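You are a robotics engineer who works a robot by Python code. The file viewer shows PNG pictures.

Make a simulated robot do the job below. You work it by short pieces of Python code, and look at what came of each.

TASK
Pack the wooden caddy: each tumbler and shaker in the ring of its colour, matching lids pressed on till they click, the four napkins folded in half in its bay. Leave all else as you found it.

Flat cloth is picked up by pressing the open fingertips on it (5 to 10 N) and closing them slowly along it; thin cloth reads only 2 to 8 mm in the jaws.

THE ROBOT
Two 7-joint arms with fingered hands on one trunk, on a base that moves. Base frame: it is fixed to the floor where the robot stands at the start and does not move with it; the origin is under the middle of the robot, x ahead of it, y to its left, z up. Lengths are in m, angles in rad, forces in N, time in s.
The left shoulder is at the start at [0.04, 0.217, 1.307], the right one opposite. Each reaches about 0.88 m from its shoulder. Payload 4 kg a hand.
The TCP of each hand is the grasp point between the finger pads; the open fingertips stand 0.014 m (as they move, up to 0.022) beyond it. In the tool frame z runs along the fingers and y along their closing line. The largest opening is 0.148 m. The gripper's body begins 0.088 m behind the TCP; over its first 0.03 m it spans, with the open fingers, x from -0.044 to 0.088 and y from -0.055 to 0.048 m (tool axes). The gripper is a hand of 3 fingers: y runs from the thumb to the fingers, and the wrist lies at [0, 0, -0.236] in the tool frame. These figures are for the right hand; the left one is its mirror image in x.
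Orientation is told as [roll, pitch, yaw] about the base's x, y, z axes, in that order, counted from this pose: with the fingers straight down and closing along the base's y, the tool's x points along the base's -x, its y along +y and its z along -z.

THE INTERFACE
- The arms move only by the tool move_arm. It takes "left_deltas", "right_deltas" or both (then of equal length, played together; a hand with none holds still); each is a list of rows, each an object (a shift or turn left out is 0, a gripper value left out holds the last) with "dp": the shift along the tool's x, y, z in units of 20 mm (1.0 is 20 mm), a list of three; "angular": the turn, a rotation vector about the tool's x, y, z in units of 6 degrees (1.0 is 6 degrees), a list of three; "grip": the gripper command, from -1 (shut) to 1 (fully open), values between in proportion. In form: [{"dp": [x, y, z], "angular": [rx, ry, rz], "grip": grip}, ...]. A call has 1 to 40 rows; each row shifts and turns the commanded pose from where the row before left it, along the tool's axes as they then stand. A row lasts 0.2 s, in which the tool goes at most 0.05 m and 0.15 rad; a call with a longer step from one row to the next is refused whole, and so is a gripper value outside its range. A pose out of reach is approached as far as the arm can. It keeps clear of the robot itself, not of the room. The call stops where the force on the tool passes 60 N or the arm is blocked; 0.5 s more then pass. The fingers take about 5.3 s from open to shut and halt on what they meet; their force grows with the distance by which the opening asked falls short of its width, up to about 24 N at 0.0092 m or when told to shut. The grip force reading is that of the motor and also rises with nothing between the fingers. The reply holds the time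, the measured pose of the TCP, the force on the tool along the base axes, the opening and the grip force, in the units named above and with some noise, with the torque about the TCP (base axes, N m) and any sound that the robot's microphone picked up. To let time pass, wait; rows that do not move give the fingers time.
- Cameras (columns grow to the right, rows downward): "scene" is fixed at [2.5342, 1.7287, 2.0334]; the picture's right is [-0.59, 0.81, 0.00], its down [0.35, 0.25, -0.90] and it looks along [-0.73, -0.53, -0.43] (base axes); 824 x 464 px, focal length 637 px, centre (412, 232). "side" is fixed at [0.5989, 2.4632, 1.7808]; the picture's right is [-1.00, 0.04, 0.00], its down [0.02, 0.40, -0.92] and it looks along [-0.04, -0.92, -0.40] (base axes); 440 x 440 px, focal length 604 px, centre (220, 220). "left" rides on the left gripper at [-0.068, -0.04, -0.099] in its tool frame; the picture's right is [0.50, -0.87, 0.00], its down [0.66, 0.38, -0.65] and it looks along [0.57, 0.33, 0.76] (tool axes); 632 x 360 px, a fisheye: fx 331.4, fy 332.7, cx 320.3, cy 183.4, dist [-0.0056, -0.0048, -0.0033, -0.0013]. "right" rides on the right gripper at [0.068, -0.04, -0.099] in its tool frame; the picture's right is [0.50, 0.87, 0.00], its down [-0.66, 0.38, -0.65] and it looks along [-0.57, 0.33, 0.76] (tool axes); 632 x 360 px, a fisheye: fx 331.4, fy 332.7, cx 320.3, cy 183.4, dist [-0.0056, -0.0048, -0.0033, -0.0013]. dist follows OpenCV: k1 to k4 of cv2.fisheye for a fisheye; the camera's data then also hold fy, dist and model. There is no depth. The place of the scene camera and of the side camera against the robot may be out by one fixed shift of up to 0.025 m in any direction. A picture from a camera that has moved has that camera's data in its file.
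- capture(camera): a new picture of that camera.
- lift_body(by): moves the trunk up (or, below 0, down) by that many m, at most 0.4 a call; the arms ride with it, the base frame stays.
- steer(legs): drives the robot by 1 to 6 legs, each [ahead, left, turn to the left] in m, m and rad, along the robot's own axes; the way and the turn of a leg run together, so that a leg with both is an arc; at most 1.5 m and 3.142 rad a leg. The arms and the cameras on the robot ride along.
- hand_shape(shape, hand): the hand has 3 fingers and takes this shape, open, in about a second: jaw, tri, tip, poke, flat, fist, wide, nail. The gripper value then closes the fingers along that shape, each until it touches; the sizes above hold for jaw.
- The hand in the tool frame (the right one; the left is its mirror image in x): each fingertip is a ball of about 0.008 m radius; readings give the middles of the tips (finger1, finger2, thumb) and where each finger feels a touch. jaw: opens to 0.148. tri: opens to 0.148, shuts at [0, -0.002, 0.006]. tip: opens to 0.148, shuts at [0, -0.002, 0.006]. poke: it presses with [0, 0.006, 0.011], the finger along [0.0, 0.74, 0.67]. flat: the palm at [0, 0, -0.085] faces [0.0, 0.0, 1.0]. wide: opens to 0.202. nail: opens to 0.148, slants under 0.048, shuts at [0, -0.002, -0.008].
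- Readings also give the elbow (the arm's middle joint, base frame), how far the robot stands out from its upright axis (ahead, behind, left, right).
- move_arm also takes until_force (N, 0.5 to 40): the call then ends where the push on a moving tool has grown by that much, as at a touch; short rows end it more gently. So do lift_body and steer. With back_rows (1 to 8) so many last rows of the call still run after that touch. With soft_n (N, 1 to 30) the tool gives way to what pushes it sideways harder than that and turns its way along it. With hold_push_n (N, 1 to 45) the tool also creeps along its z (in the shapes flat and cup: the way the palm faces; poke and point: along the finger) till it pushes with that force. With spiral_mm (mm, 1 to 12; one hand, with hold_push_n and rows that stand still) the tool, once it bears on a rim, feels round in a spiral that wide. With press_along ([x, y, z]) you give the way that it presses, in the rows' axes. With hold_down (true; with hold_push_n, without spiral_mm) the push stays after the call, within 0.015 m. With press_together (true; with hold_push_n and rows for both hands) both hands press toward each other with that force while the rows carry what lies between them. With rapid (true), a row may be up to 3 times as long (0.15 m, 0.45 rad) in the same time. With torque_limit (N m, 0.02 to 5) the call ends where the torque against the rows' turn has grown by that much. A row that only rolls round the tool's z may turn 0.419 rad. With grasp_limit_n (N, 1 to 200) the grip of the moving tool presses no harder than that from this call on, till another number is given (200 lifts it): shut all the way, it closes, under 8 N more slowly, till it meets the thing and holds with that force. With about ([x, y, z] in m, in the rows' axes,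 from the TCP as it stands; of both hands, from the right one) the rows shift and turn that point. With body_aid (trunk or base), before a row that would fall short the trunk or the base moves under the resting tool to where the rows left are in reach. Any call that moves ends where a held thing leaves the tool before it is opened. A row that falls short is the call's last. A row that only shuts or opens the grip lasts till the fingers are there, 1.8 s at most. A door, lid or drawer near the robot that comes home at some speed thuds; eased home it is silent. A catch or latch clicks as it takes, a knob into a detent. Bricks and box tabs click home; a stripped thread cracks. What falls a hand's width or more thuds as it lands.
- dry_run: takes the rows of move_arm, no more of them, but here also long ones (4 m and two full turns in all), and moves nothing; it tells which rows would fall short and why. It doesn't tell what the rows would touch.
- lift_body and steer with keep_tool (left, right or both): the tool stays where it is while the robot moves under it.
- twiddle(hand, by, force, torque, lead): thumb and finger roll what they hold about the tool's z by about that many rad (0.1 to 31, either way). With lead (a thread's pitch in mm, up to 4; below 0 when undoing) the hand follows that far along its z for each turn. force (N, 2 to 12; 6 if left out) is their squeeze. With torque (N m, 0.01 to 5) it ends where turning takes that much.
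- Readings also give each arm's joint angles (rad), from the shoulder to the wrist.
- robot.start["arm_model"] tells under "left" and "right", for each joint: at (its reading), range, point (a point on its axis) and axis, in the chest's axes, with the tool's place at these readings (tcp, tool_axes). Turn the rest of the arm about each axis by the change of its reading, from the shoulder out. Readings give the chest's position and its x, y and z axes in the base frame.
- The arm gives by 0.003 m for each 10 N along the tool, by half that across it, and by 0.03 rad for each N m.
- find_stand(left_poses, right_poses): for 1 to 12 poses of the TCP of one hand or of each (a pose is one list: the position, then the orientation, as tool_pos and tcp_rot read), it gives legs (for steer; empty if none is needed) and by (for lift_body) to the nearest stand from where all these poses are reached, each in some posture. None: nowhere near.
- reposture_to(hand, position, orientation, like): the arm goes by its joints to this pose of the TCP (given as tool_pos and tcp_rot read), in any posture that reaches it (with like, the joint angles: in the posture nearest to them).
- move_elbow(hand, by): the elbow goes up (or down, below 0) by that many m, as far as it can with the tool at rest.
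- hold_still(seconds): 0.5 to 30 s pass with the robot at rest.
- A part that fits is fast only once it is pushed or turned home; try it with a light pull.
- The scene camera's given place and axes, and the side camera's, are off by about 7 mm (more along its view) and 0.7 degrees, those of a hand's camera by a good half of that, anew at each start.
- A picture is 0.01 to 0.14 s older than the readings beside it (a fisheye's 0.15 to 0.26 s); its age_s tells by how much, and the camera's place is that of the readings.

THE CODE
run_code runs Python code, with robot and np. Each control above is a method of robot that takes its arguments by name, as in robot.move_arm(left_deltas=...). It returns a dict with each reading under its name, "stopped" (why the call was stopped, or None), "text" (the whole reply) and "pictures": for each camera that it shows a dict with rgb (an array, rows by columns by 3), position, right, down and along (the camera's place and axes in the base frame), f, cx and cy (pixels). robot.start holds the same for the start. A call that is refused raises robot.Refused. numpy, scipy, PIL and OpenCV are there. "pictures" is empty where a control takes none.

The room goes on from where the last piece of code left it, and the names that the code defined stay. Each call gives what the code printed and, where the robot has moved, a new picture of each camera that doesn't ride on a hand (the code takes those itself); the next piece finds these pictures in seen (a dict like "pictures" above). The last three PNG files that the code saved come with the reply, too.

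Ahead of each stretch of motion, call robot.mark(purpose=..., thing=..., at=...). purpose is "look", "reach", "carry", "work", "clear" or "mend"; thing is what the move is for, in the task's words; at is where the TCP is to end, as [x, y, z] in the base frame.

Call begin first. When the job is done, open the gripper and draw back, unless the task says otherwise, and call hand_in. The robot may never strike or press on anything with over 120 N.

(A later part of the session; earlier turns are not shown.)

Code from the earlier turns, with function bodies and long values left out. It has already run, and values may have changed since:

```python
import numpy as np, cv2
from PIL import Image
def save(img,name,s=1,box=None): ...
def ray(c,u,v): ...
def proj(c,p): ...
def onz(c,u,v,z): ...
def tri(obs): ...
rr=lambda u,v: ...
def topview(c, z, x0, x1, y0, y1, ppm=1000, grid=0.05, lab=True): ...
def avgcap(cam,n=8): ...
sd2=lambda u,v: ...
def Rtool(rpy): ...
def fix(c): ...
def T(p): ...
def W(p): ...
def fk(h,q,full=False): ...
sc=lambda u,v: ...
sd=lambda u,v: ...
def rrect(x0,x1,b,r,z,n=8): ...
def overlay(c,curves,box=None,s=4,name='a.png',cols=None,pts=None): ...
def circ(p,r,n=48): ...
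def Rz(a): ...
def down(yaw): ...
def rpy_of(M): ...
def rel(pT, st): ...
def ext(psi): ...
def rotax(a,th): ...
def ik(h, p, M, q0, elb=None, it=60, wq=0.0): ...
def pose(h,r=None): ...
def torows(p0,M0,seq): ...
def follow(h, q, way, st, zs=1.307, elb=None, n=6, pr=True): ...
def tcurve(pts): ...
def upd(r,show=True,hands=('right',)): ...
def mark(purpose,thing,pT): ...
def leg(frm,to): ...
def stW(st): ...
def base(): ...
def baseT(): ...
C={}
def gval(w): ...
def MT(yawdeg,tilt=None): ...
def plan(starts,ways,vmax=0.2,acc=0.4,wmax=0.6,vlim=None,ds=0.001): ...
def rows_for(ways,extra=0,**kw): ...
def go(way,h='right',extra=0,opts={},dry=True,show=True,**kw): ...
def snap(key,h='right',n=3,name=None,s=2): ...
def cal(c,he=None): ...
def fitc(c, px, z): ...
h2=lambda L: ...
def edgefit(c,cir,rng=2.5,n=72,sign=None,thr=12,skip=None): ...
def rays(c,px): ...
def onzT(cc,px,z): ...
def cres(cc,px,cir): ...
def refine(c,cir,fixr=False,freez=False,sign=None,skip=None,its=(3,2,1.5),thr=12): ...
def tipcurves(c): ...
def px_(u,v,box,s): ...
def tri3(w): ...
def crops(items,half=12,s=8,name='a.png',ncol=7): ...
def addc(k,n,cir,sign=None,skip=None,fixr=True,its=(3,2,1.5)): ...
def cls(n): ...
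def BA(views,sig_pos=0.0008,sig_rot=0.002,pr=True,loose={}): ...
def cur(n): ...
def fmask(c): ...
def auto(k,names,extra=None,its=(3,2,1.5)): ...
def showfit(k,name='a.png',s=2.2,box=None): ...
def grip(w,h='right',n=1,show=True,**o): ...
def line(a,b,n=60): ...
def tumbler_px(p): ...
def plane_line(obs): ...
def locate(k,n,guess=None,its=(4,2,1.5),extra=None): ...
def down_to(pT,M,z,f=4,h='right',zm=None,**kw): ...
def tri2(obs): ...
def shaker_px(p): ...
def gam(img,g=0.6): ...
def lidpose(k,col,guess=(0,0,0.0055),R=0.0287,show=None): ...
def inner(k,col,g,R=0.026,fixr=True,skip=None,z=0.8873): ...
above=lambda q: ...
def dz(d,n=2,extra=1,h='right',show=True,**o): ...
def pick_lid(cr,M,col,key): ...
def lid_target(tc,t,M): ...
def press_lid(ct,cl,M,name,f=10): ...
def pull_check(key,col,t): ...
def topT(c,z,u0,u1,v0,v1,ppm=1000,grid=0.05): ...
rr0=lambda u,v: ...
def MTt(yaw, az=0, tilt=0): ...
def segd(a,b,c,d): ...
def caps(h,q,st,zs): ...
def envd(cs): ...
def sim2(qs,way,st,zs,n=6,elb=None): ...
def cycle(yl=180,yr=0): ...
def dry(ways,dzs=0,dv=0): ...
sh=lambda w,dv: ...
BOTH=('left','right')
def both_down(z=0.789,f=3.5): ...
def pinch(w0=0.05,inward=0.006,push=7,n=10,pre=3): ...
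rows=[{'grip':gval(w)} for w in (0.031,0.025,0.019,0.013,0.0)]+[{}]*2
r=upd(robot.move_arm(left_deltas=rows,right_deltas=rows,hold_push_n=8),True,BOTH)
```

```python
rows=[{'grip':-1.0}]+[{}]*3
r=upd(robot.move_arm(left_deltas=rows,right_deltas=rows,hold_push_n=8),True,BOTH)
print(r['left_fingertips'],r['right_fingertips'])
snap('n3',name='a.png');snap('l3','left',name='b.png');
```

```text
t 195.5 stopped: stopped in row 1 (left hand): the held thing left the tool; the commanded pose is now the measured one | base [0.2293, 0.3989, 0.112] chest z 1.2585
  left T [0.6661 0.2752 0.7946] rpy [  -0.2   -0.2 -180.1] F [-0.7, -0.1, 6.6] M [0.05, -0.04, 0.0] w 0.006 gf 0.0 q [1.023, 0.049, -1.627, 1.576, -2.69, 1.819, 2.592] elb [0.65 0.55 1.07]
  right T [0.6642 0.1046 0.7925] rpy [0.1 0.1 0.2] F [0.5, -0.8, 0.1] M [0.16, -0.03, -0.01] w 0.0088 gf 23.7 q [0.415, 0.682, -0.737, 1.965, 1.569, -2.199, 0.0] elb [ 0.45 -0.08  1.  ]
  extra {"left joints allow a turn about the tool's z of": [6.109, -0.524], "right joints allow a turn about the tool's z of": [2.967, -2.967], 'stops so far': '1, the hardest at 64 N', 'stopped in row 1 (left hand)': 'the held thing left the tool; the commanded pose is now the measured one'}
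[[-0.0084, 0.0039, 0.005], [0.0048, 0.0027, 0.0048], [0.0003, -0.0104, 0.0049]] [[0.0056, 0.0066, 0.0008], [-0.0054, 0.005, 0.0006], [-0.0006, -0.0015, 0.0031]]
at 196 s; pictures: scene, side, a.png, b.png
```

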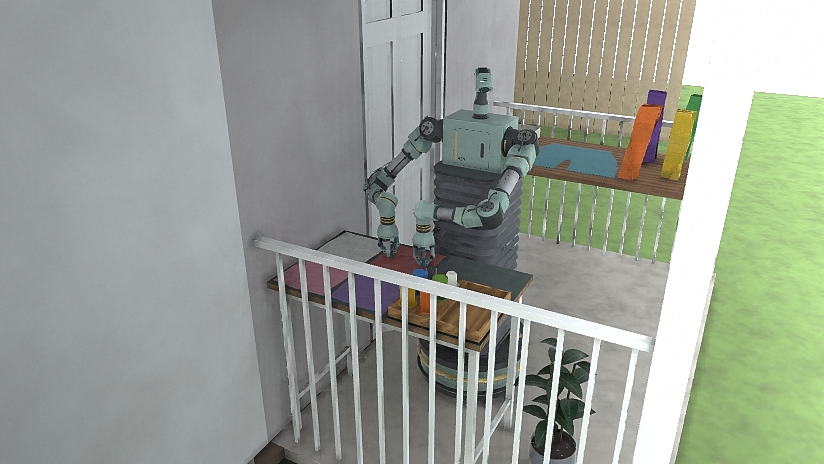

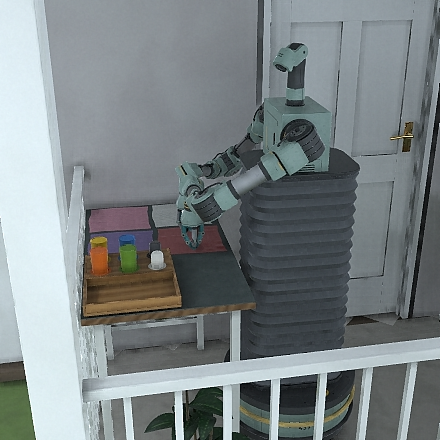

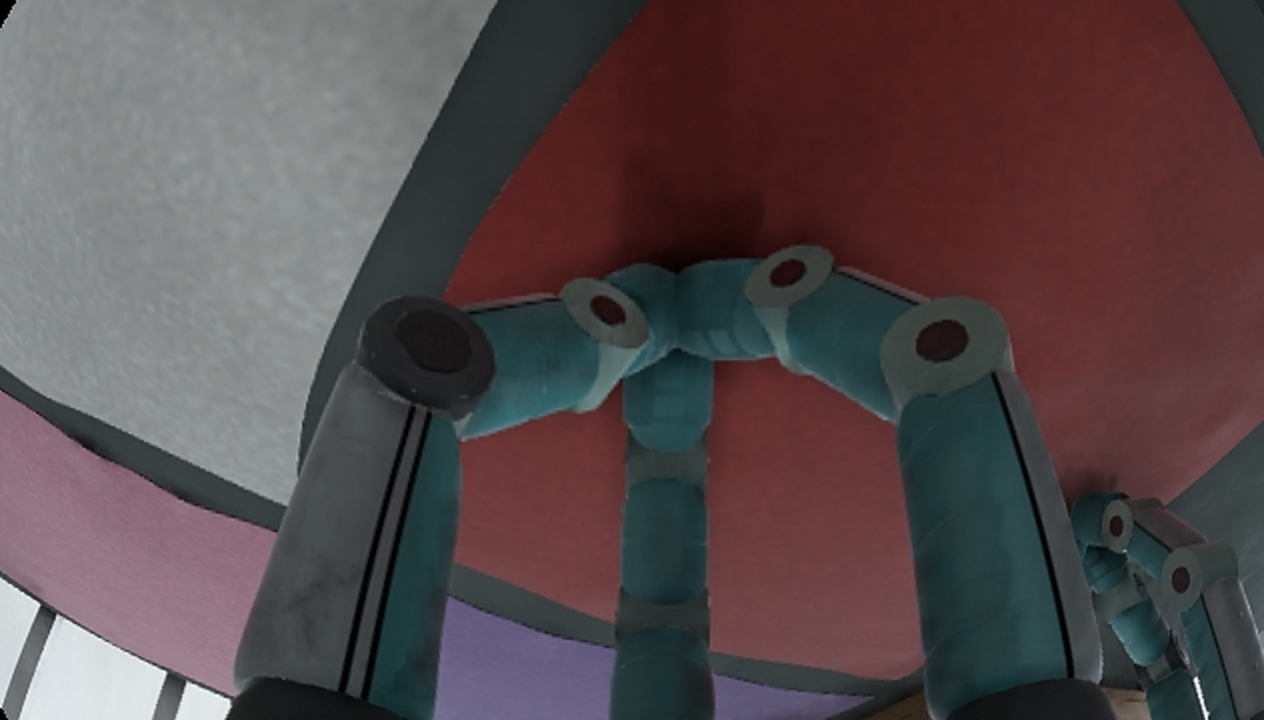

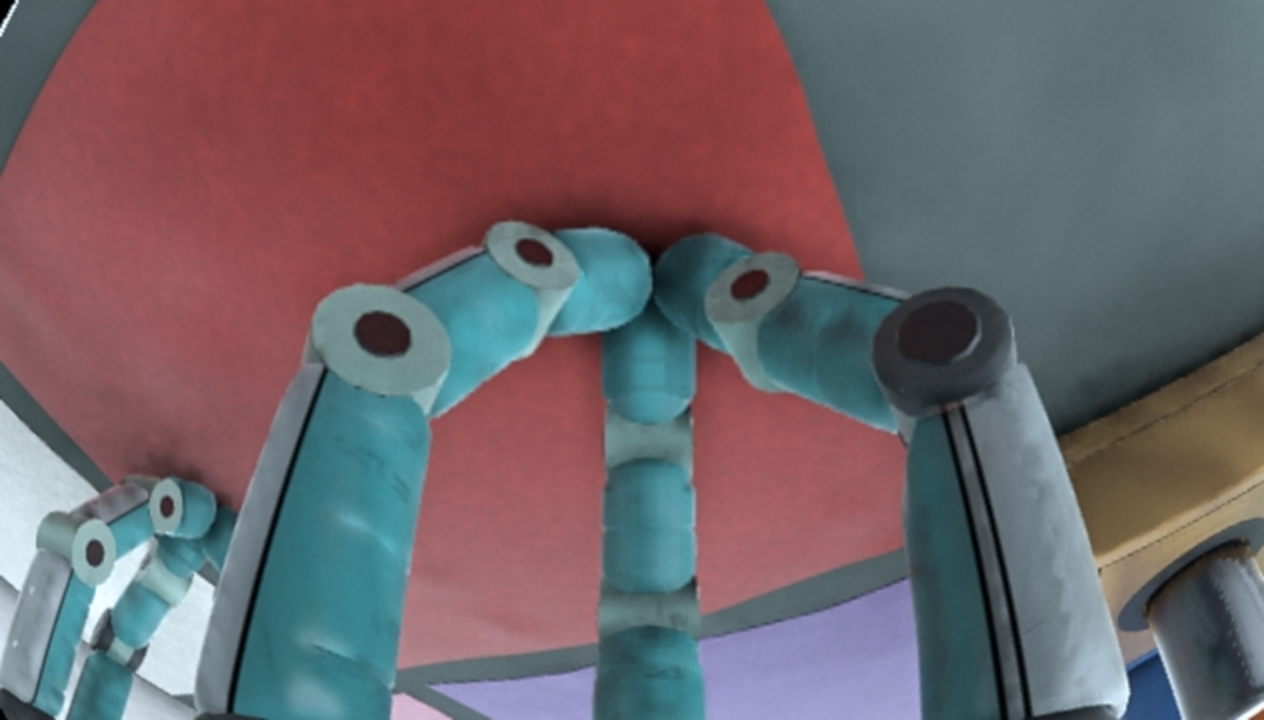

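```python
rows=[{'dp':[0,0,-0.25]}]*4+[{}]*2
r=upd(robot.move_arm(left_deltas=rows,right_deltas=rows),True,BOTH)
print(r['left_fingertips'],r['right_fingertips'])
snap('n4',name='a.png');snap('l4','left',name='b.png');
save(avgcap('scene',4)['rgb'],'c.png',7,(330,200,480,300))
```

```text
t 197.7 stopped: None | base [0.2293, 0.3989, 0.112] chest z 1.2584
  left T [0.6661 0.2759 0.8126] rpy [  -0.3   -0.3 -180. ] F [-0.3, -0.1, -0.6] M [0.01, -0.06, 0.0] w 0.0 gf 3.1 q [1.054, 0.054, -1.618, 1.618, -2.676, 1.855, 2.601] elb [0.65 0.55 1.08]
  right T [0.6645 0.1044 0.8121] rpy [0.1 0.2 0.2] F [-1.2, 0.4, -0.1] M [-0.07, -0.21, -0.02] w 0.0 gf 3.6 q [0.464, 0.712, -0.764, 2.009, 1.648, -2.238, 0.073] elb [ 0.46 -0.09  1.01]
  extra {'left_mean force': [-0.2, -0.13, -0.49], 'right_mean force': [-1.28, 0.33, -0.24], "left joints allow a turn about the tool's z of": [6.109, -0.524], "right joints allow a turn about the tool's z of": [2.793, -3.142], 'stops so far': '1, the hardest at 64 N'}
[[-0.0069, 0.0029, 0.0073], [0.0063, 0.0037, 0.0069], [0.0001, -0.0065, 0.0071]] [[0.0068, 0.0042, 0.008], [-0.0069, 0.0043, 0.0074], [-0.0001, -0.0067, 0.0073]]
at 198 s; pictures: scene, side, a.png, b.png, c.png
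```

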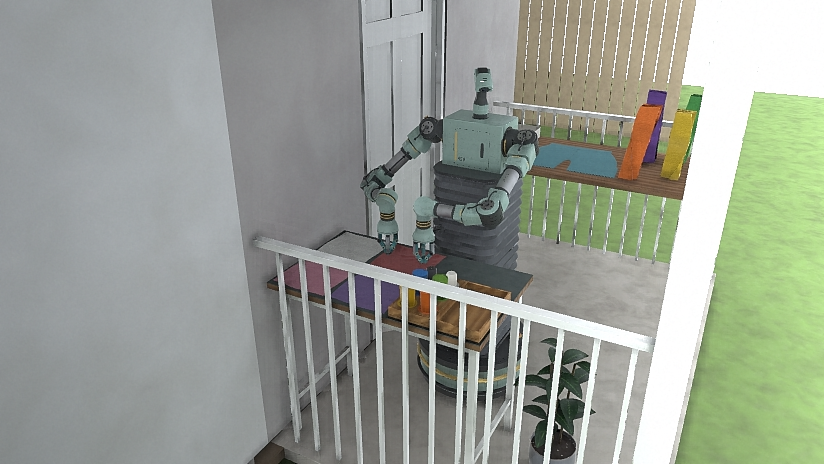

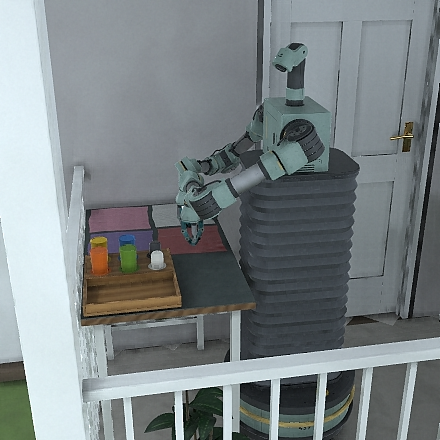

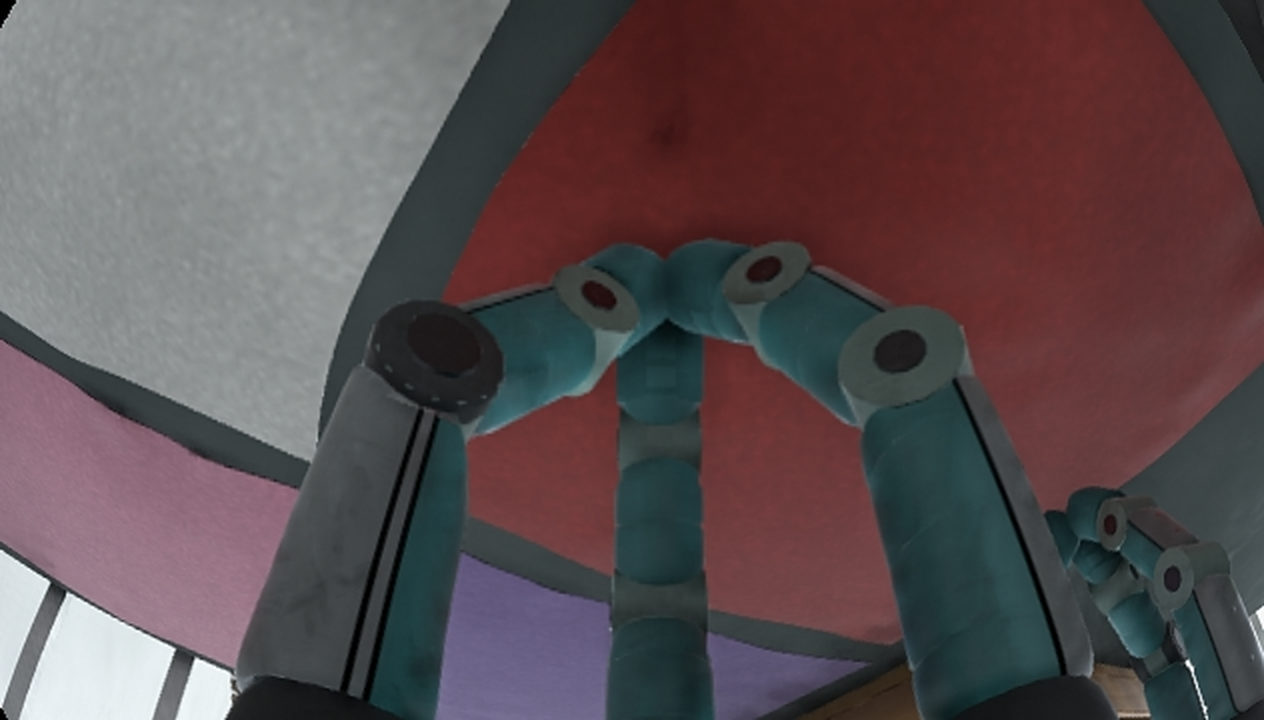

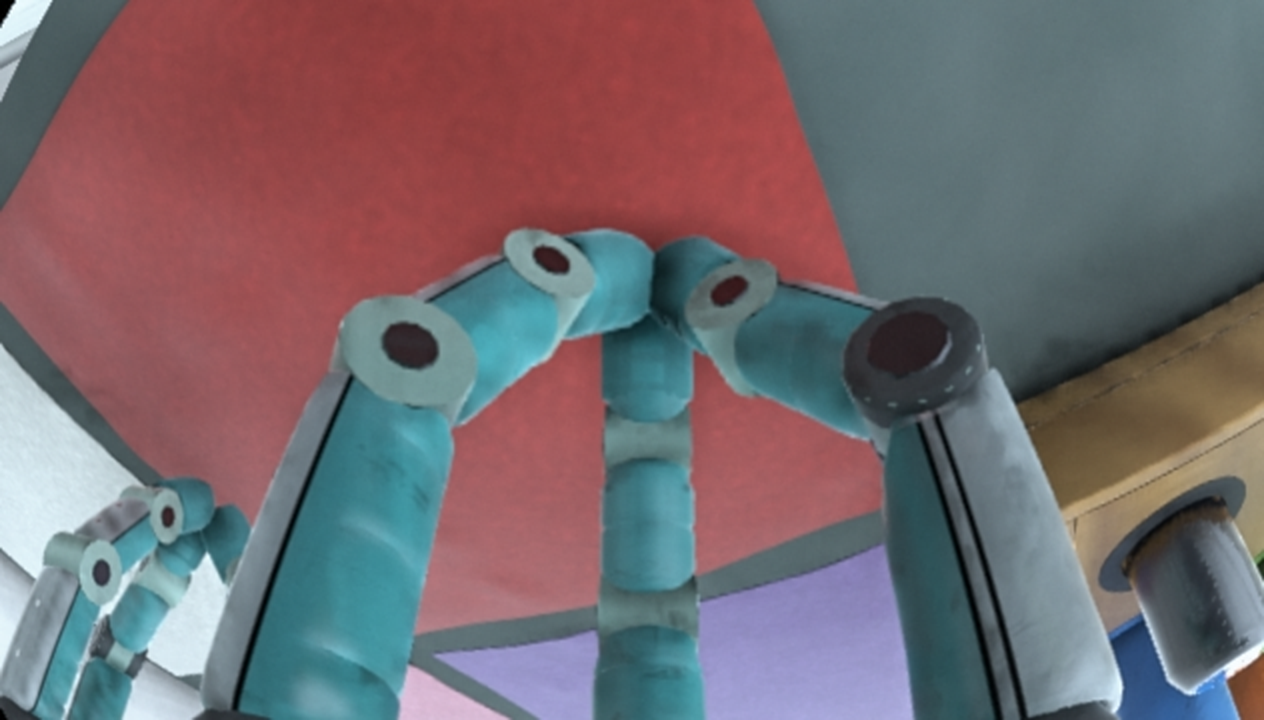

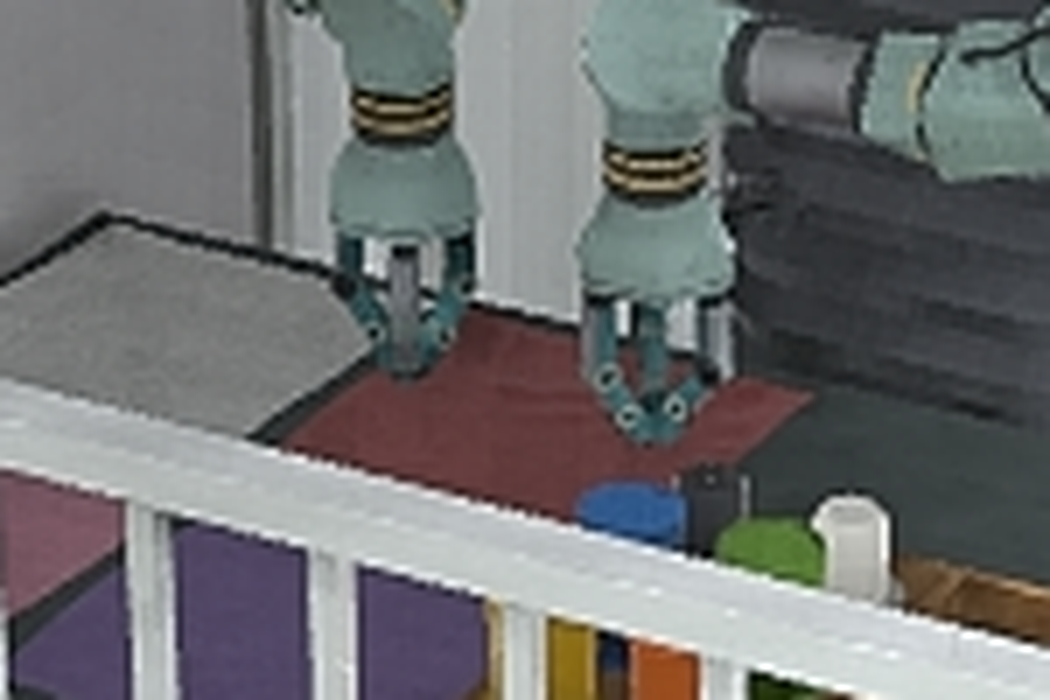

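```python
TILT=3.5
ML=MTt(180,270,TILT); MR=MTt(0,90,TILT)
def pre_pinch(uc,vc,half=0.088,w=0.094,z=0.812,ang=0):
    r0=w/2+0.008; e=Rz(np.radians(ang))@[0,1,0]; c=np.array([uc,vc,z])
    return {'left':(c+e*(half+r0/2),Rz(np.radians(ang))@ML,w),'right':(c-e*(half+r0/2),Rz(np.radians(ang))@MR,w)}
pp=pre_pinch(0.666,0.19)
print(pp['left'][0],pp['right'][0])
mark('mend','red napkin',pp['right'][0]-[0,0,0.014])
r=go({h:[pp[h]] for h in BOTH},vmax=0.02,wmax=0.1,extra=8)
r=both_down(0.791)
snap('n5',name='a.png');snap('l5','left',name='b.png');
```

```text
[0.666  0.3055 0.812 ] [0.666  0.0745 0.812 ]
rows 16
t 201.6 stopped: None | base [0.2293, 0.3989, 0.112] chest z 1.2585
  left T [0.6662 0.3054 0.812 ] rpy [  -3.6    0.2 -180.1] F [-0.4, -0.8, 0.2] M [0.13, -0.09, 0.0] w 0.0944 gf 0.1 q [1.077, 0.096, -1.655, 1.665, -2.683, 1.895, 2.602] elb [0.66 0.57 1.08]
  right T [0.6663 0.075  0.8121] rpy [-3.5 -0.1  0.2] F [-0.8, 0.7, -0.4] M [-0.15, -0.13, 0.0] w 0.094 gf 0.1 q [0.469, 0.754, -0.771, 2.0, 1.632, -2.248, 0.054] elb [ 0.46 -0.1   1.02]
  extra {'left_mean force': [-0.2, -0.75, 0.17], 'right_mean force': [-0.63, 0.59, -0.41], "left joints allow a turn about the tool's z of": [6.109, -0.524], "right joints allow a turn about the tool's z of": [2.967, -3.142], 'stops so far': '1, the hardest at 64 N'}
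rows 4
t 203.2 stopped: stopped in row 4 (left hand): the force on the tool changed by as much as was asked; the commanded pose now lies on the row's line, as far along as the tool got | base [0.2293, 0.3989, 0.112] chest z 1.2589
  left T [0.6666 0.3055 0.7974] rpy [  -3.5    0.1 -180.1] F [-0.6, -0.2, 1.8] M [0.01, -0.01, -0.01] w 0.0944 gf 0.1 q [1.051, 0.094, -1.66, 1.632, -2.693, 1.864, 2.594] elb [0.65 0.57 1.07]
  right T [0.666  0.0748 0.7972] rpy [-3.4  0.   0.2] F [-0.3, 0.5, 1.0] M [-0.06, -0.06, -0.01] w 0.0936 gf 0.0 q [0.426, 0.728, -0.74, 1.965, 1.573, -2.222, -0.003] elb [ 0.45 -0.09  1.01]
  extra {'left_touch': [[-0.0484, 0.0335, 0.0146], None, None], "left joints allow a turn about the tool's z of": [6.109, -0.524], "right joints allow a turn about the tool's z of": [2.967, -2.967], 'stops so far': '1, the hardest at 64 N', 'stopped in row 4 (left hand)': "the force on the tool changed by as much as was asked; the commanded pose now lies on the row's line, as far along as the tool got"}
at 203 s; pictures: scene, side, a.png, b.png
```

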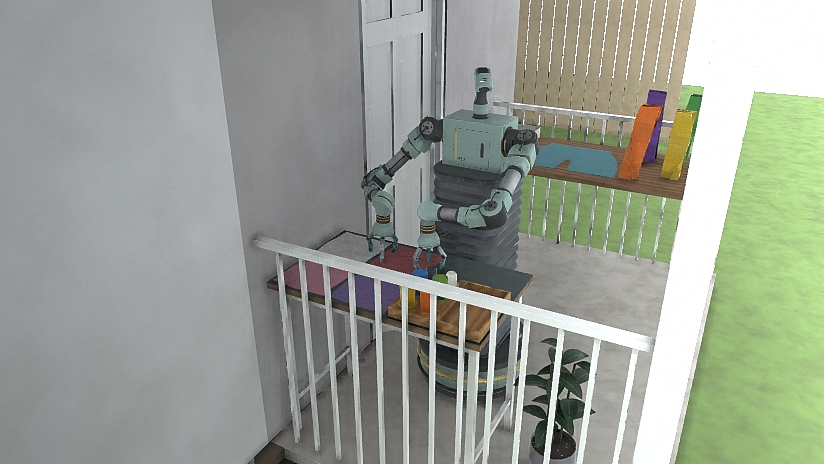

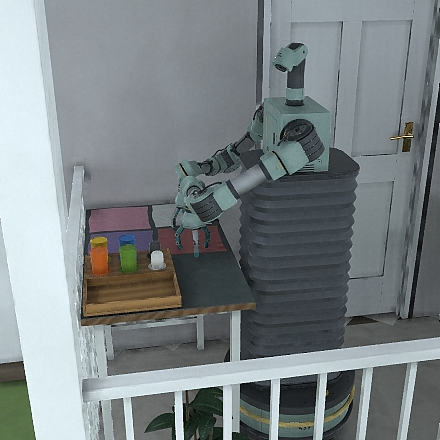

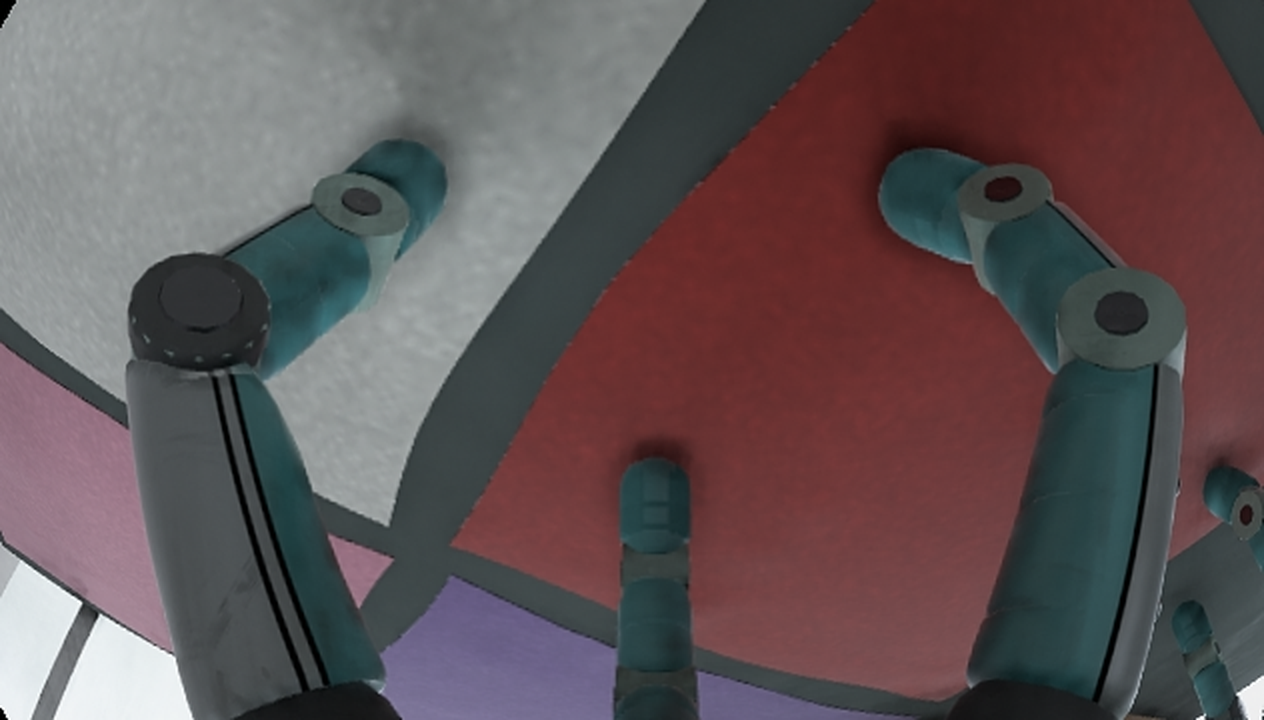

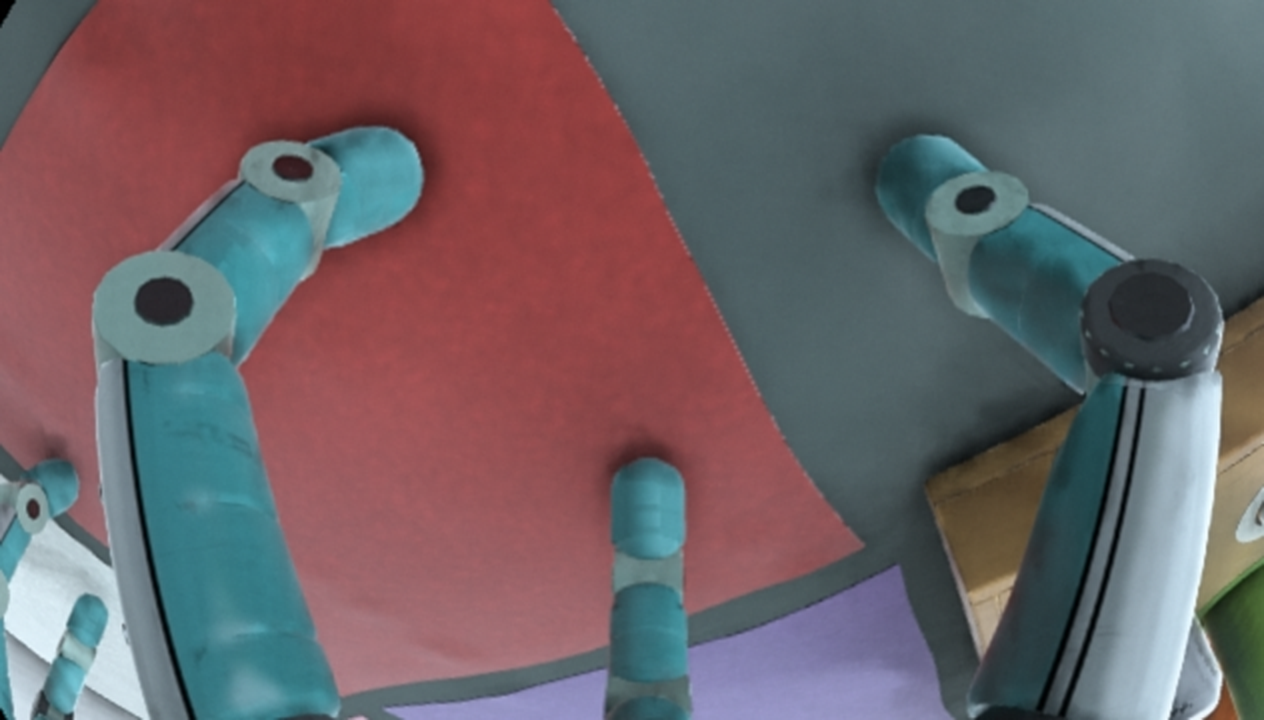

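```python
def pinch2(w0,w1,push=7,step=0.006,pre=2,post=0,hands=BOTH):
    n=int(round((w0-w1)/step)); a={}
    for h in hands:
        M=pose(h)[1]; e=M[:,1]*[1,1,0]; e/=np.linalg.norm(e)
        dr=(w0-w1)/2/n
        d=M.T@(e*dr/2+np.array([0,0,-dr/2*np.sin(np.radians(TILT))]))/0.02
        a[h+'_deltas']=[{}]*pre+[{'dp':[float(x) for x in d],'grip':gval(w0+(w1-w0)*(i+1)/n)} for i in range(n)]+[{}]*post
    return upd(robot.move_arm(**a,hold_push_n=push,grasp_limit_n=200),True,hands)
mark('work','red napkin',(0.666,0.098,0.796))
r=pinch2(0.094,0.052)
print(r['left_fingertips'],r['right_fingertips'])
snap('n6',name='a.png');snap('l6','left',name='b.png');
```

```text
t 205.6 stopped: None | base [0.2293, 0.3989, 0.112] chest z 1.2591
  left T [0.6664 0.2956 0.7949] rpy [  -3.6    0.3 -180. ] F [-0.7, 2.0, 5.6] M [-0.07, -0.08, 0.0] w 0.0484 gf 0.0 q [1.044, 0.065, -1.662, 1.595, -2.697, 1.861, 2.594] elb [0.65 0.56 1.07]
  right T [0.6671 0.083  0.7958] rpy [-3.6 -0.2  0.3] F [-0.9, -3.2, 10.8] M [-0.03, 0.06, 0.03] w 0.0504 gf 0.0 q [0.435, 0.709, -0.757, 1.96, 1.566, -2.231, 0.014] elb [ 0.46 -0.09  1.  ]
  extra {'left_touch': [[-0.0205, 0.017, 0.0143], None, None], 'right_touch': [[0.0235, 0.0166, 0.0155], [-0.0248, 0.019, 0.0152], None], "left joints allow a turn about the tool's z of": [6.109, -0.524], "right joints allow a turn about the tool's z of": [2.967, -2.967], 'stops so far': '1, the hardest at 64 N'}
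[[-0.0238, 0.0144, 0.004], [0.0242, 0.0138, 0.0048], [-0.0009, -0.034, 0.0054]] [[0.0268, 0.0142, 0.005], [-0.0281, 0.0152, 0.0052], [0.0002, -0.0333, 0.0061]]
at 207 s; pictures: scene, side, a.png, b.png
```

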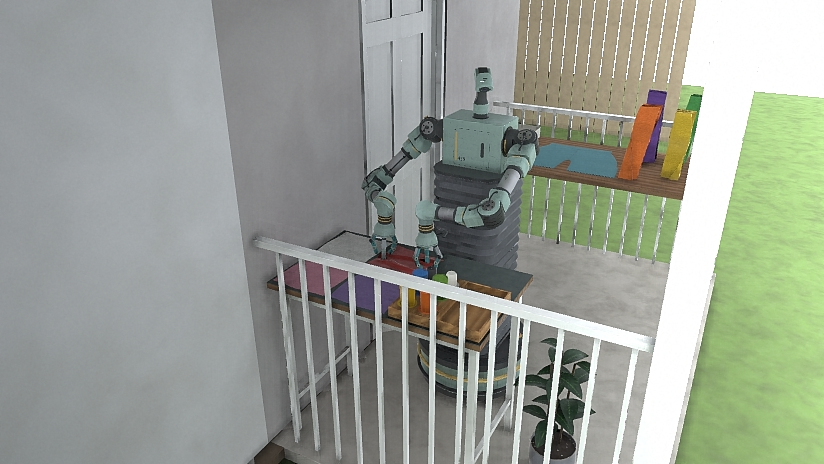

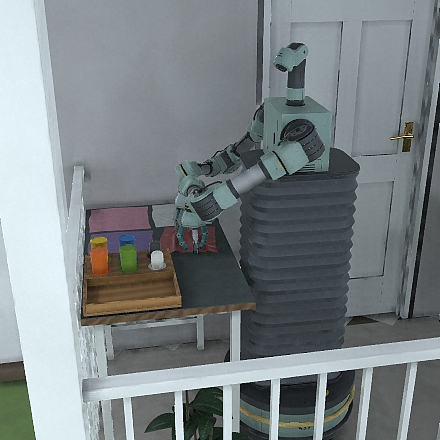

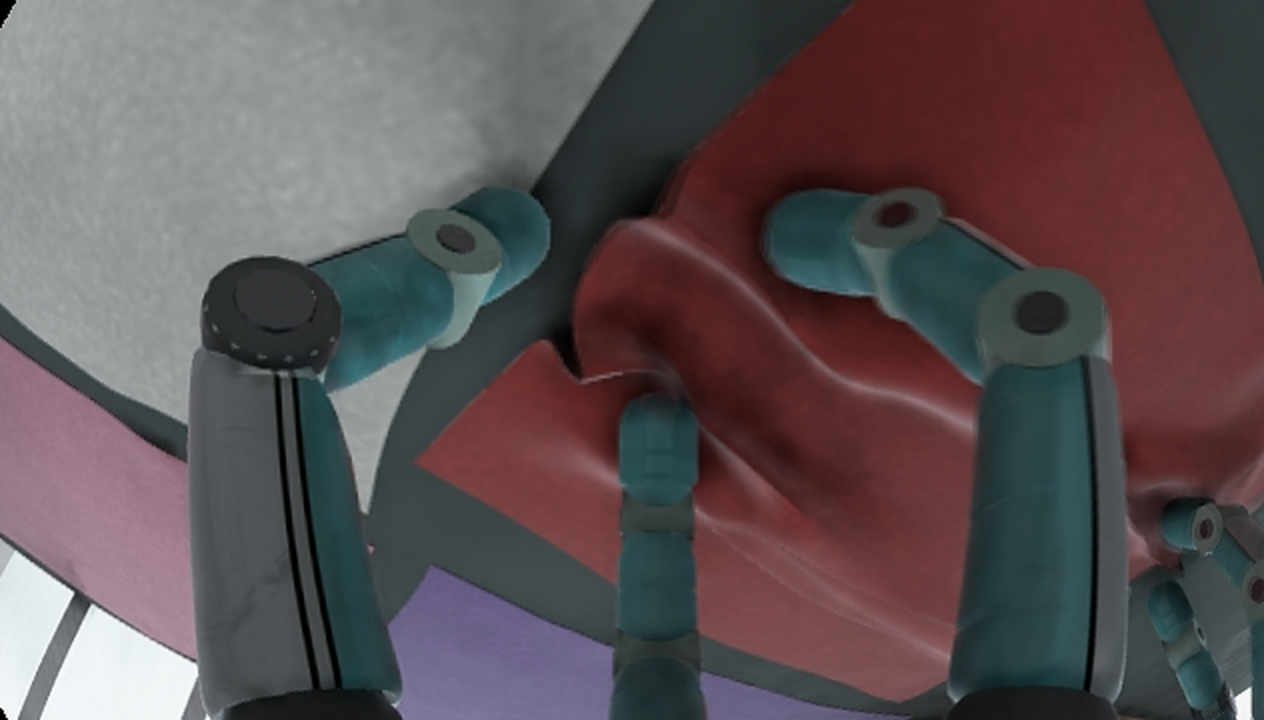

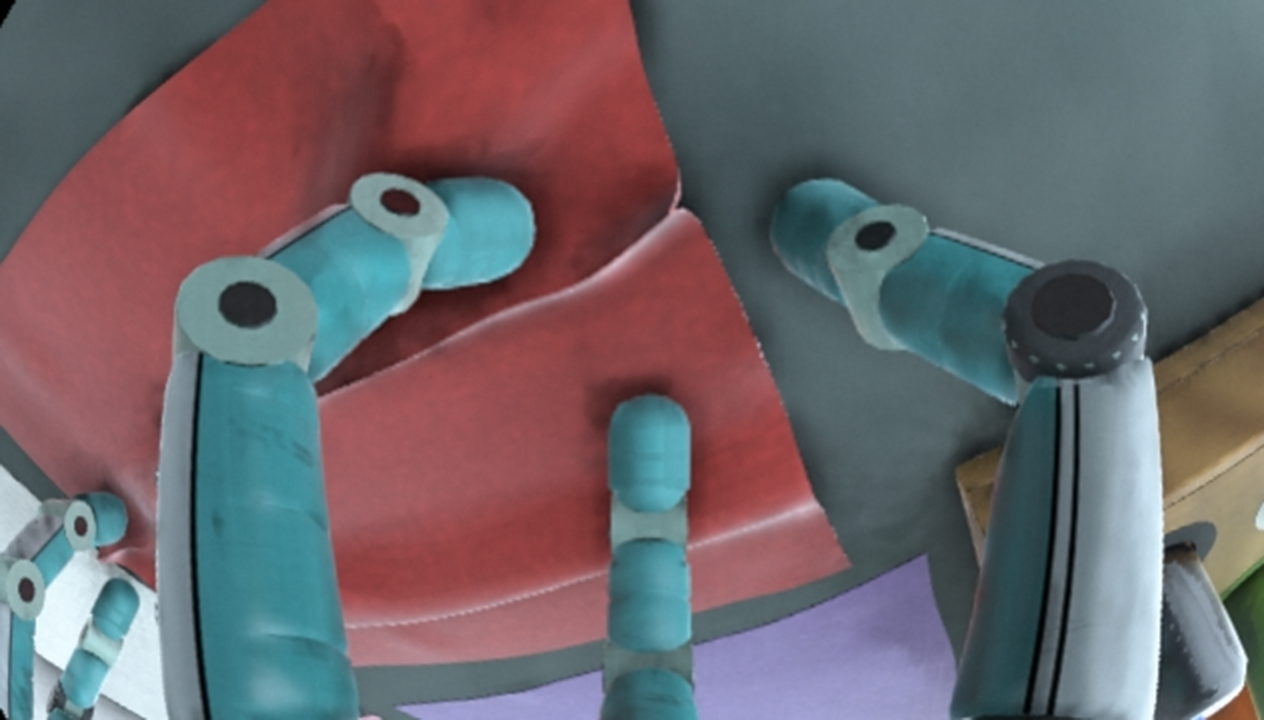

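```python
r=pinch2(0.052,0.0,pre=0,post=2)
print(r['left_fingertips'],r['right_fingertips'])
snap('n7',name='a.png');snap('l7','left',name='b.png');
save(avgcap('scene',4)['rgb'],'c.png',7,(330,200,480,300))
```

```text
t 209.4 stopped: None | base [0.2293, 0.3989, 0.112] chest z 1.259
  left T [0.6668 0.2836 0.7918] rpy [  -3.8    0.2 -180. ] F [-0.6, 2.2, 7.6] M [0.11, -0.02, 0.0] w 0.0176 gf 24.0 q [1.04, 0.028, -1.662, 1.55, -2.695, 1.857, 2.587] elb [0.65 0.54 1.07]
  right T [0.6672 0.0952 0.7918] rpy [-3.9 -0.4  0.2] F [0.5, -3.2, 7.7] M [-0.16, -0.02, -0.02] w 0.012 gf 23.4 q [0.443, 0.684, -0.785, 1.96, 1.55, -2.241, 0.049] elb [ 0.46 -0.08  1.  ]
  extra {'left_mean force': [-0.23, 2.87, 8.29], 'right_mean force': [0.4, -3.04, 6.95], "left joints allow a turn about the tool's z of": [6.109, -0.524], "right joints allow a turn about the tool's z of": [2.967, -2.967], 'stops so far': '1, the hardest at 64 N'}
[[-0.0063, 0.0024, 0.0017], [0.0063, -0.0002, -0.0006], [0.0, -0.0106, 0.0023]] [[0.0044, -0.0006, 0.0004], [-0.0039, 0.0025, 0.0015], [0.0008, -0.009, 0.004]]
at 209 s; pictures: scene, side, a.png, b.png, c.png
```

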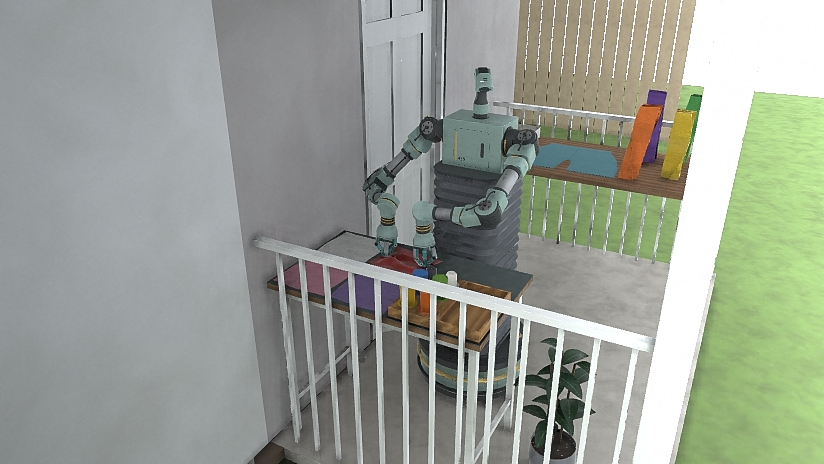

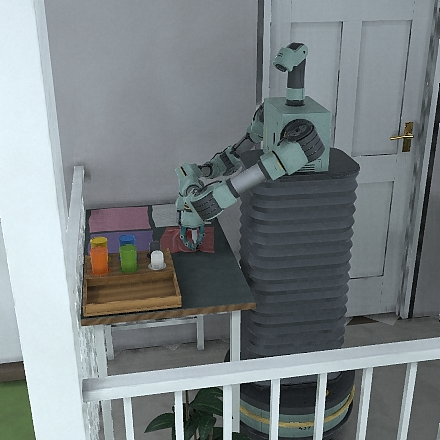

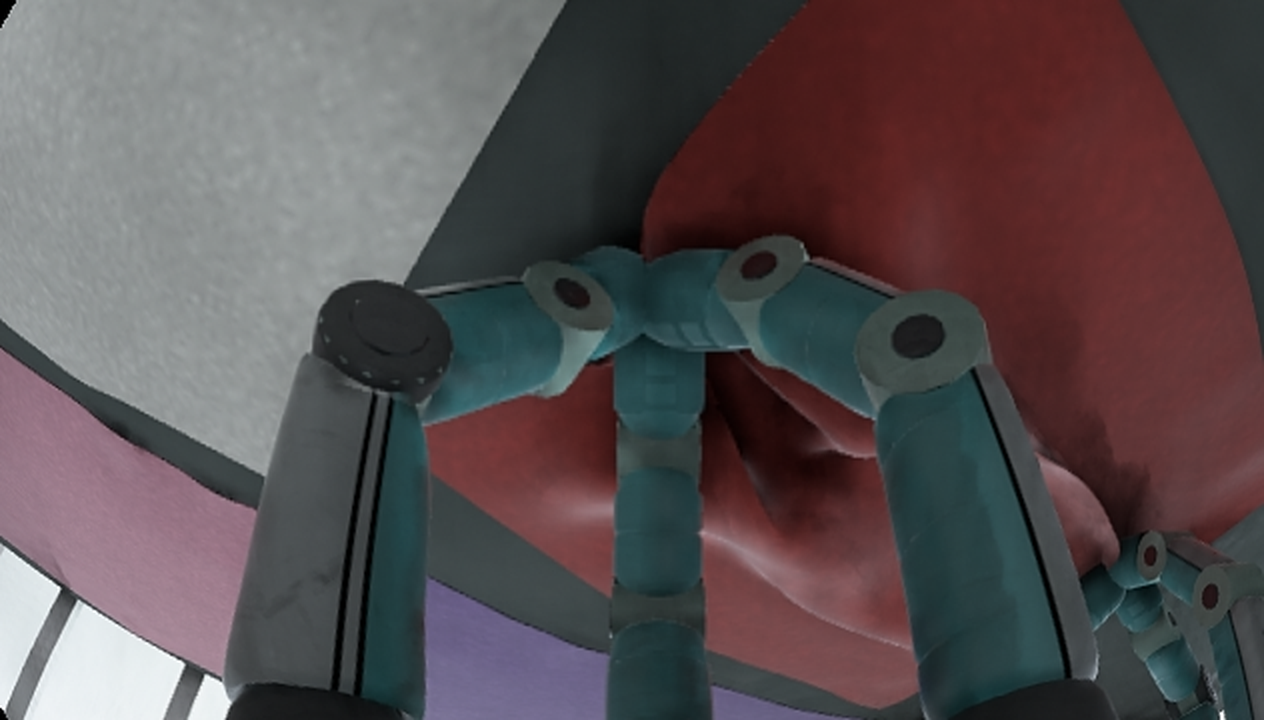

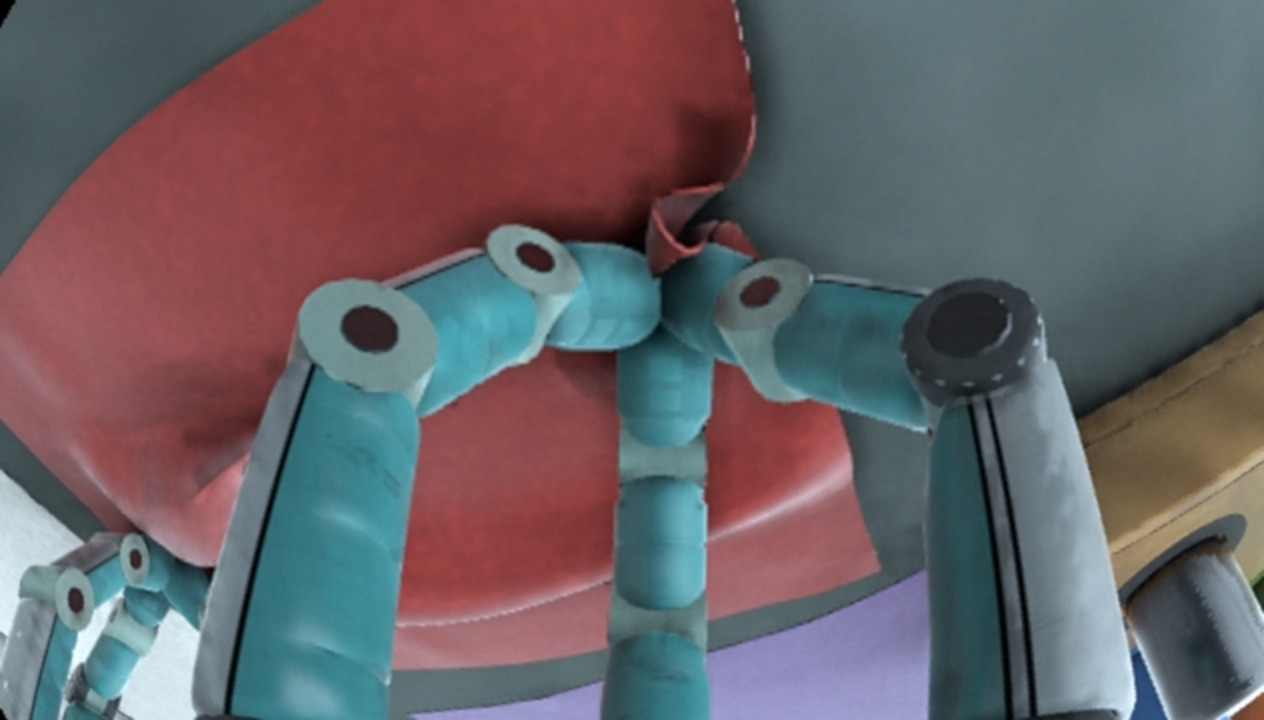

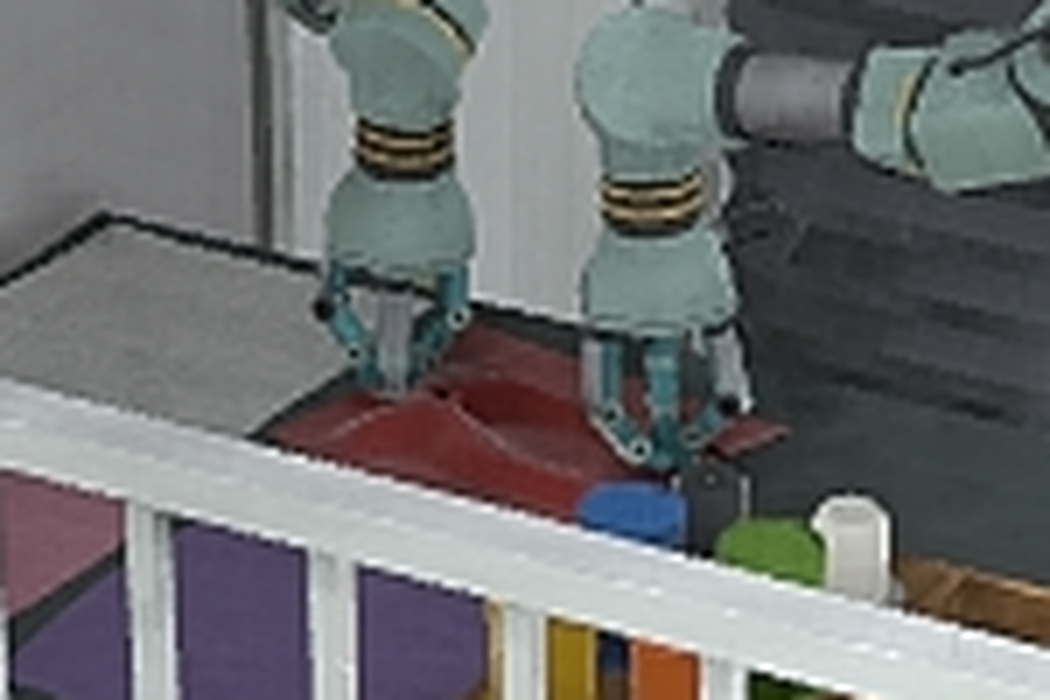

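```python
def both_by(d,n,extra=2,dl=None,**o):
    a={}
    for h in BOTH:
        M=pose(h)[1]; dd=np.array(d if (h=='right' or dl is None) else dl,float)
        a[h+'_deltas']=[{'dp':[float(x) for x in M.T@W(dd)/n/0.02]}]*n+[{}]*extra
    return upd(robot.move_arm(**a,**o),True,BOTH)
def looks(key,box=(330,190,480,300)):
    snap(key+'r',name='a.png');snap(key+'l','left',name='b.png')
    s=avgcap('scene',5);d=avgcap('side',5);C[key+'s']=s;C[key+'d']=d
    a=Image.fromarray(s['rgb']).crop(box).resize((900,660),Image.LANCZOS); b=Image.fromarray(d['rgb']).crop((70,170,260,330)).resize((784,660),Image.LANCZOS)
    Image.fromarray(np.hstack([np.array(a),np.array(b)])).save('c.png')
r=both_by((0,0,0.05),8)
print(r['left_fingertips'],r['right_fingertips'])
looks('p1')
```

```text
t 211.5 stopped: None | base [0.2293, 0.3989, 0.112] chest z 1.259
  left T [0.6661 0.283  0.8388] rpy [  -3.6    0.2 -180.1] F [-0.3, -0.3, -0.6] M [0.03, -0.06, 0.0] w 0.0144 gf 24.0 q [1.122, 0.038, -1.634, 1.653, -2.656, 1.944, 2.606] elb [0.66 0.55 1.1 ]
  right T [0.666  0.0967 0.8387] rpy [-3.6 -0.2  0.2] F [-0.4, 0.1, 0.3] M [-0.03, -0.07, -0.01] w 0.0116 gf 23.9 q [0.571, 0.752, -0.86, 2.063, 1.749, -2.327, 0.223] elb [ 0.48 -0.1   1.03]
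  extra {'left_mean force': [-0.39, -0.21, -0.16], 'right_mean force': [-0.73, 0.06, 0.17], "left joints allow a turn about the tool's z of": [6.109, -0.524], "right joints allow a turn about the tool's z of": [2.793, -3.316], 'stops so far': '1, the hardest at 64 N'}
[[-0.0076, 0.0028, 0.0014], [0.0053, -0.0004, 0.0022], [0.0002, -0.0097, 0.0028]] [[0.0067, -0.0006, 0.0015], [-0.0039, 0.0025, 0.0015], [0.0008, -0.009, 0.004]]
at 212 s; pictures: scene, side, a.png, b.png, c.png
```

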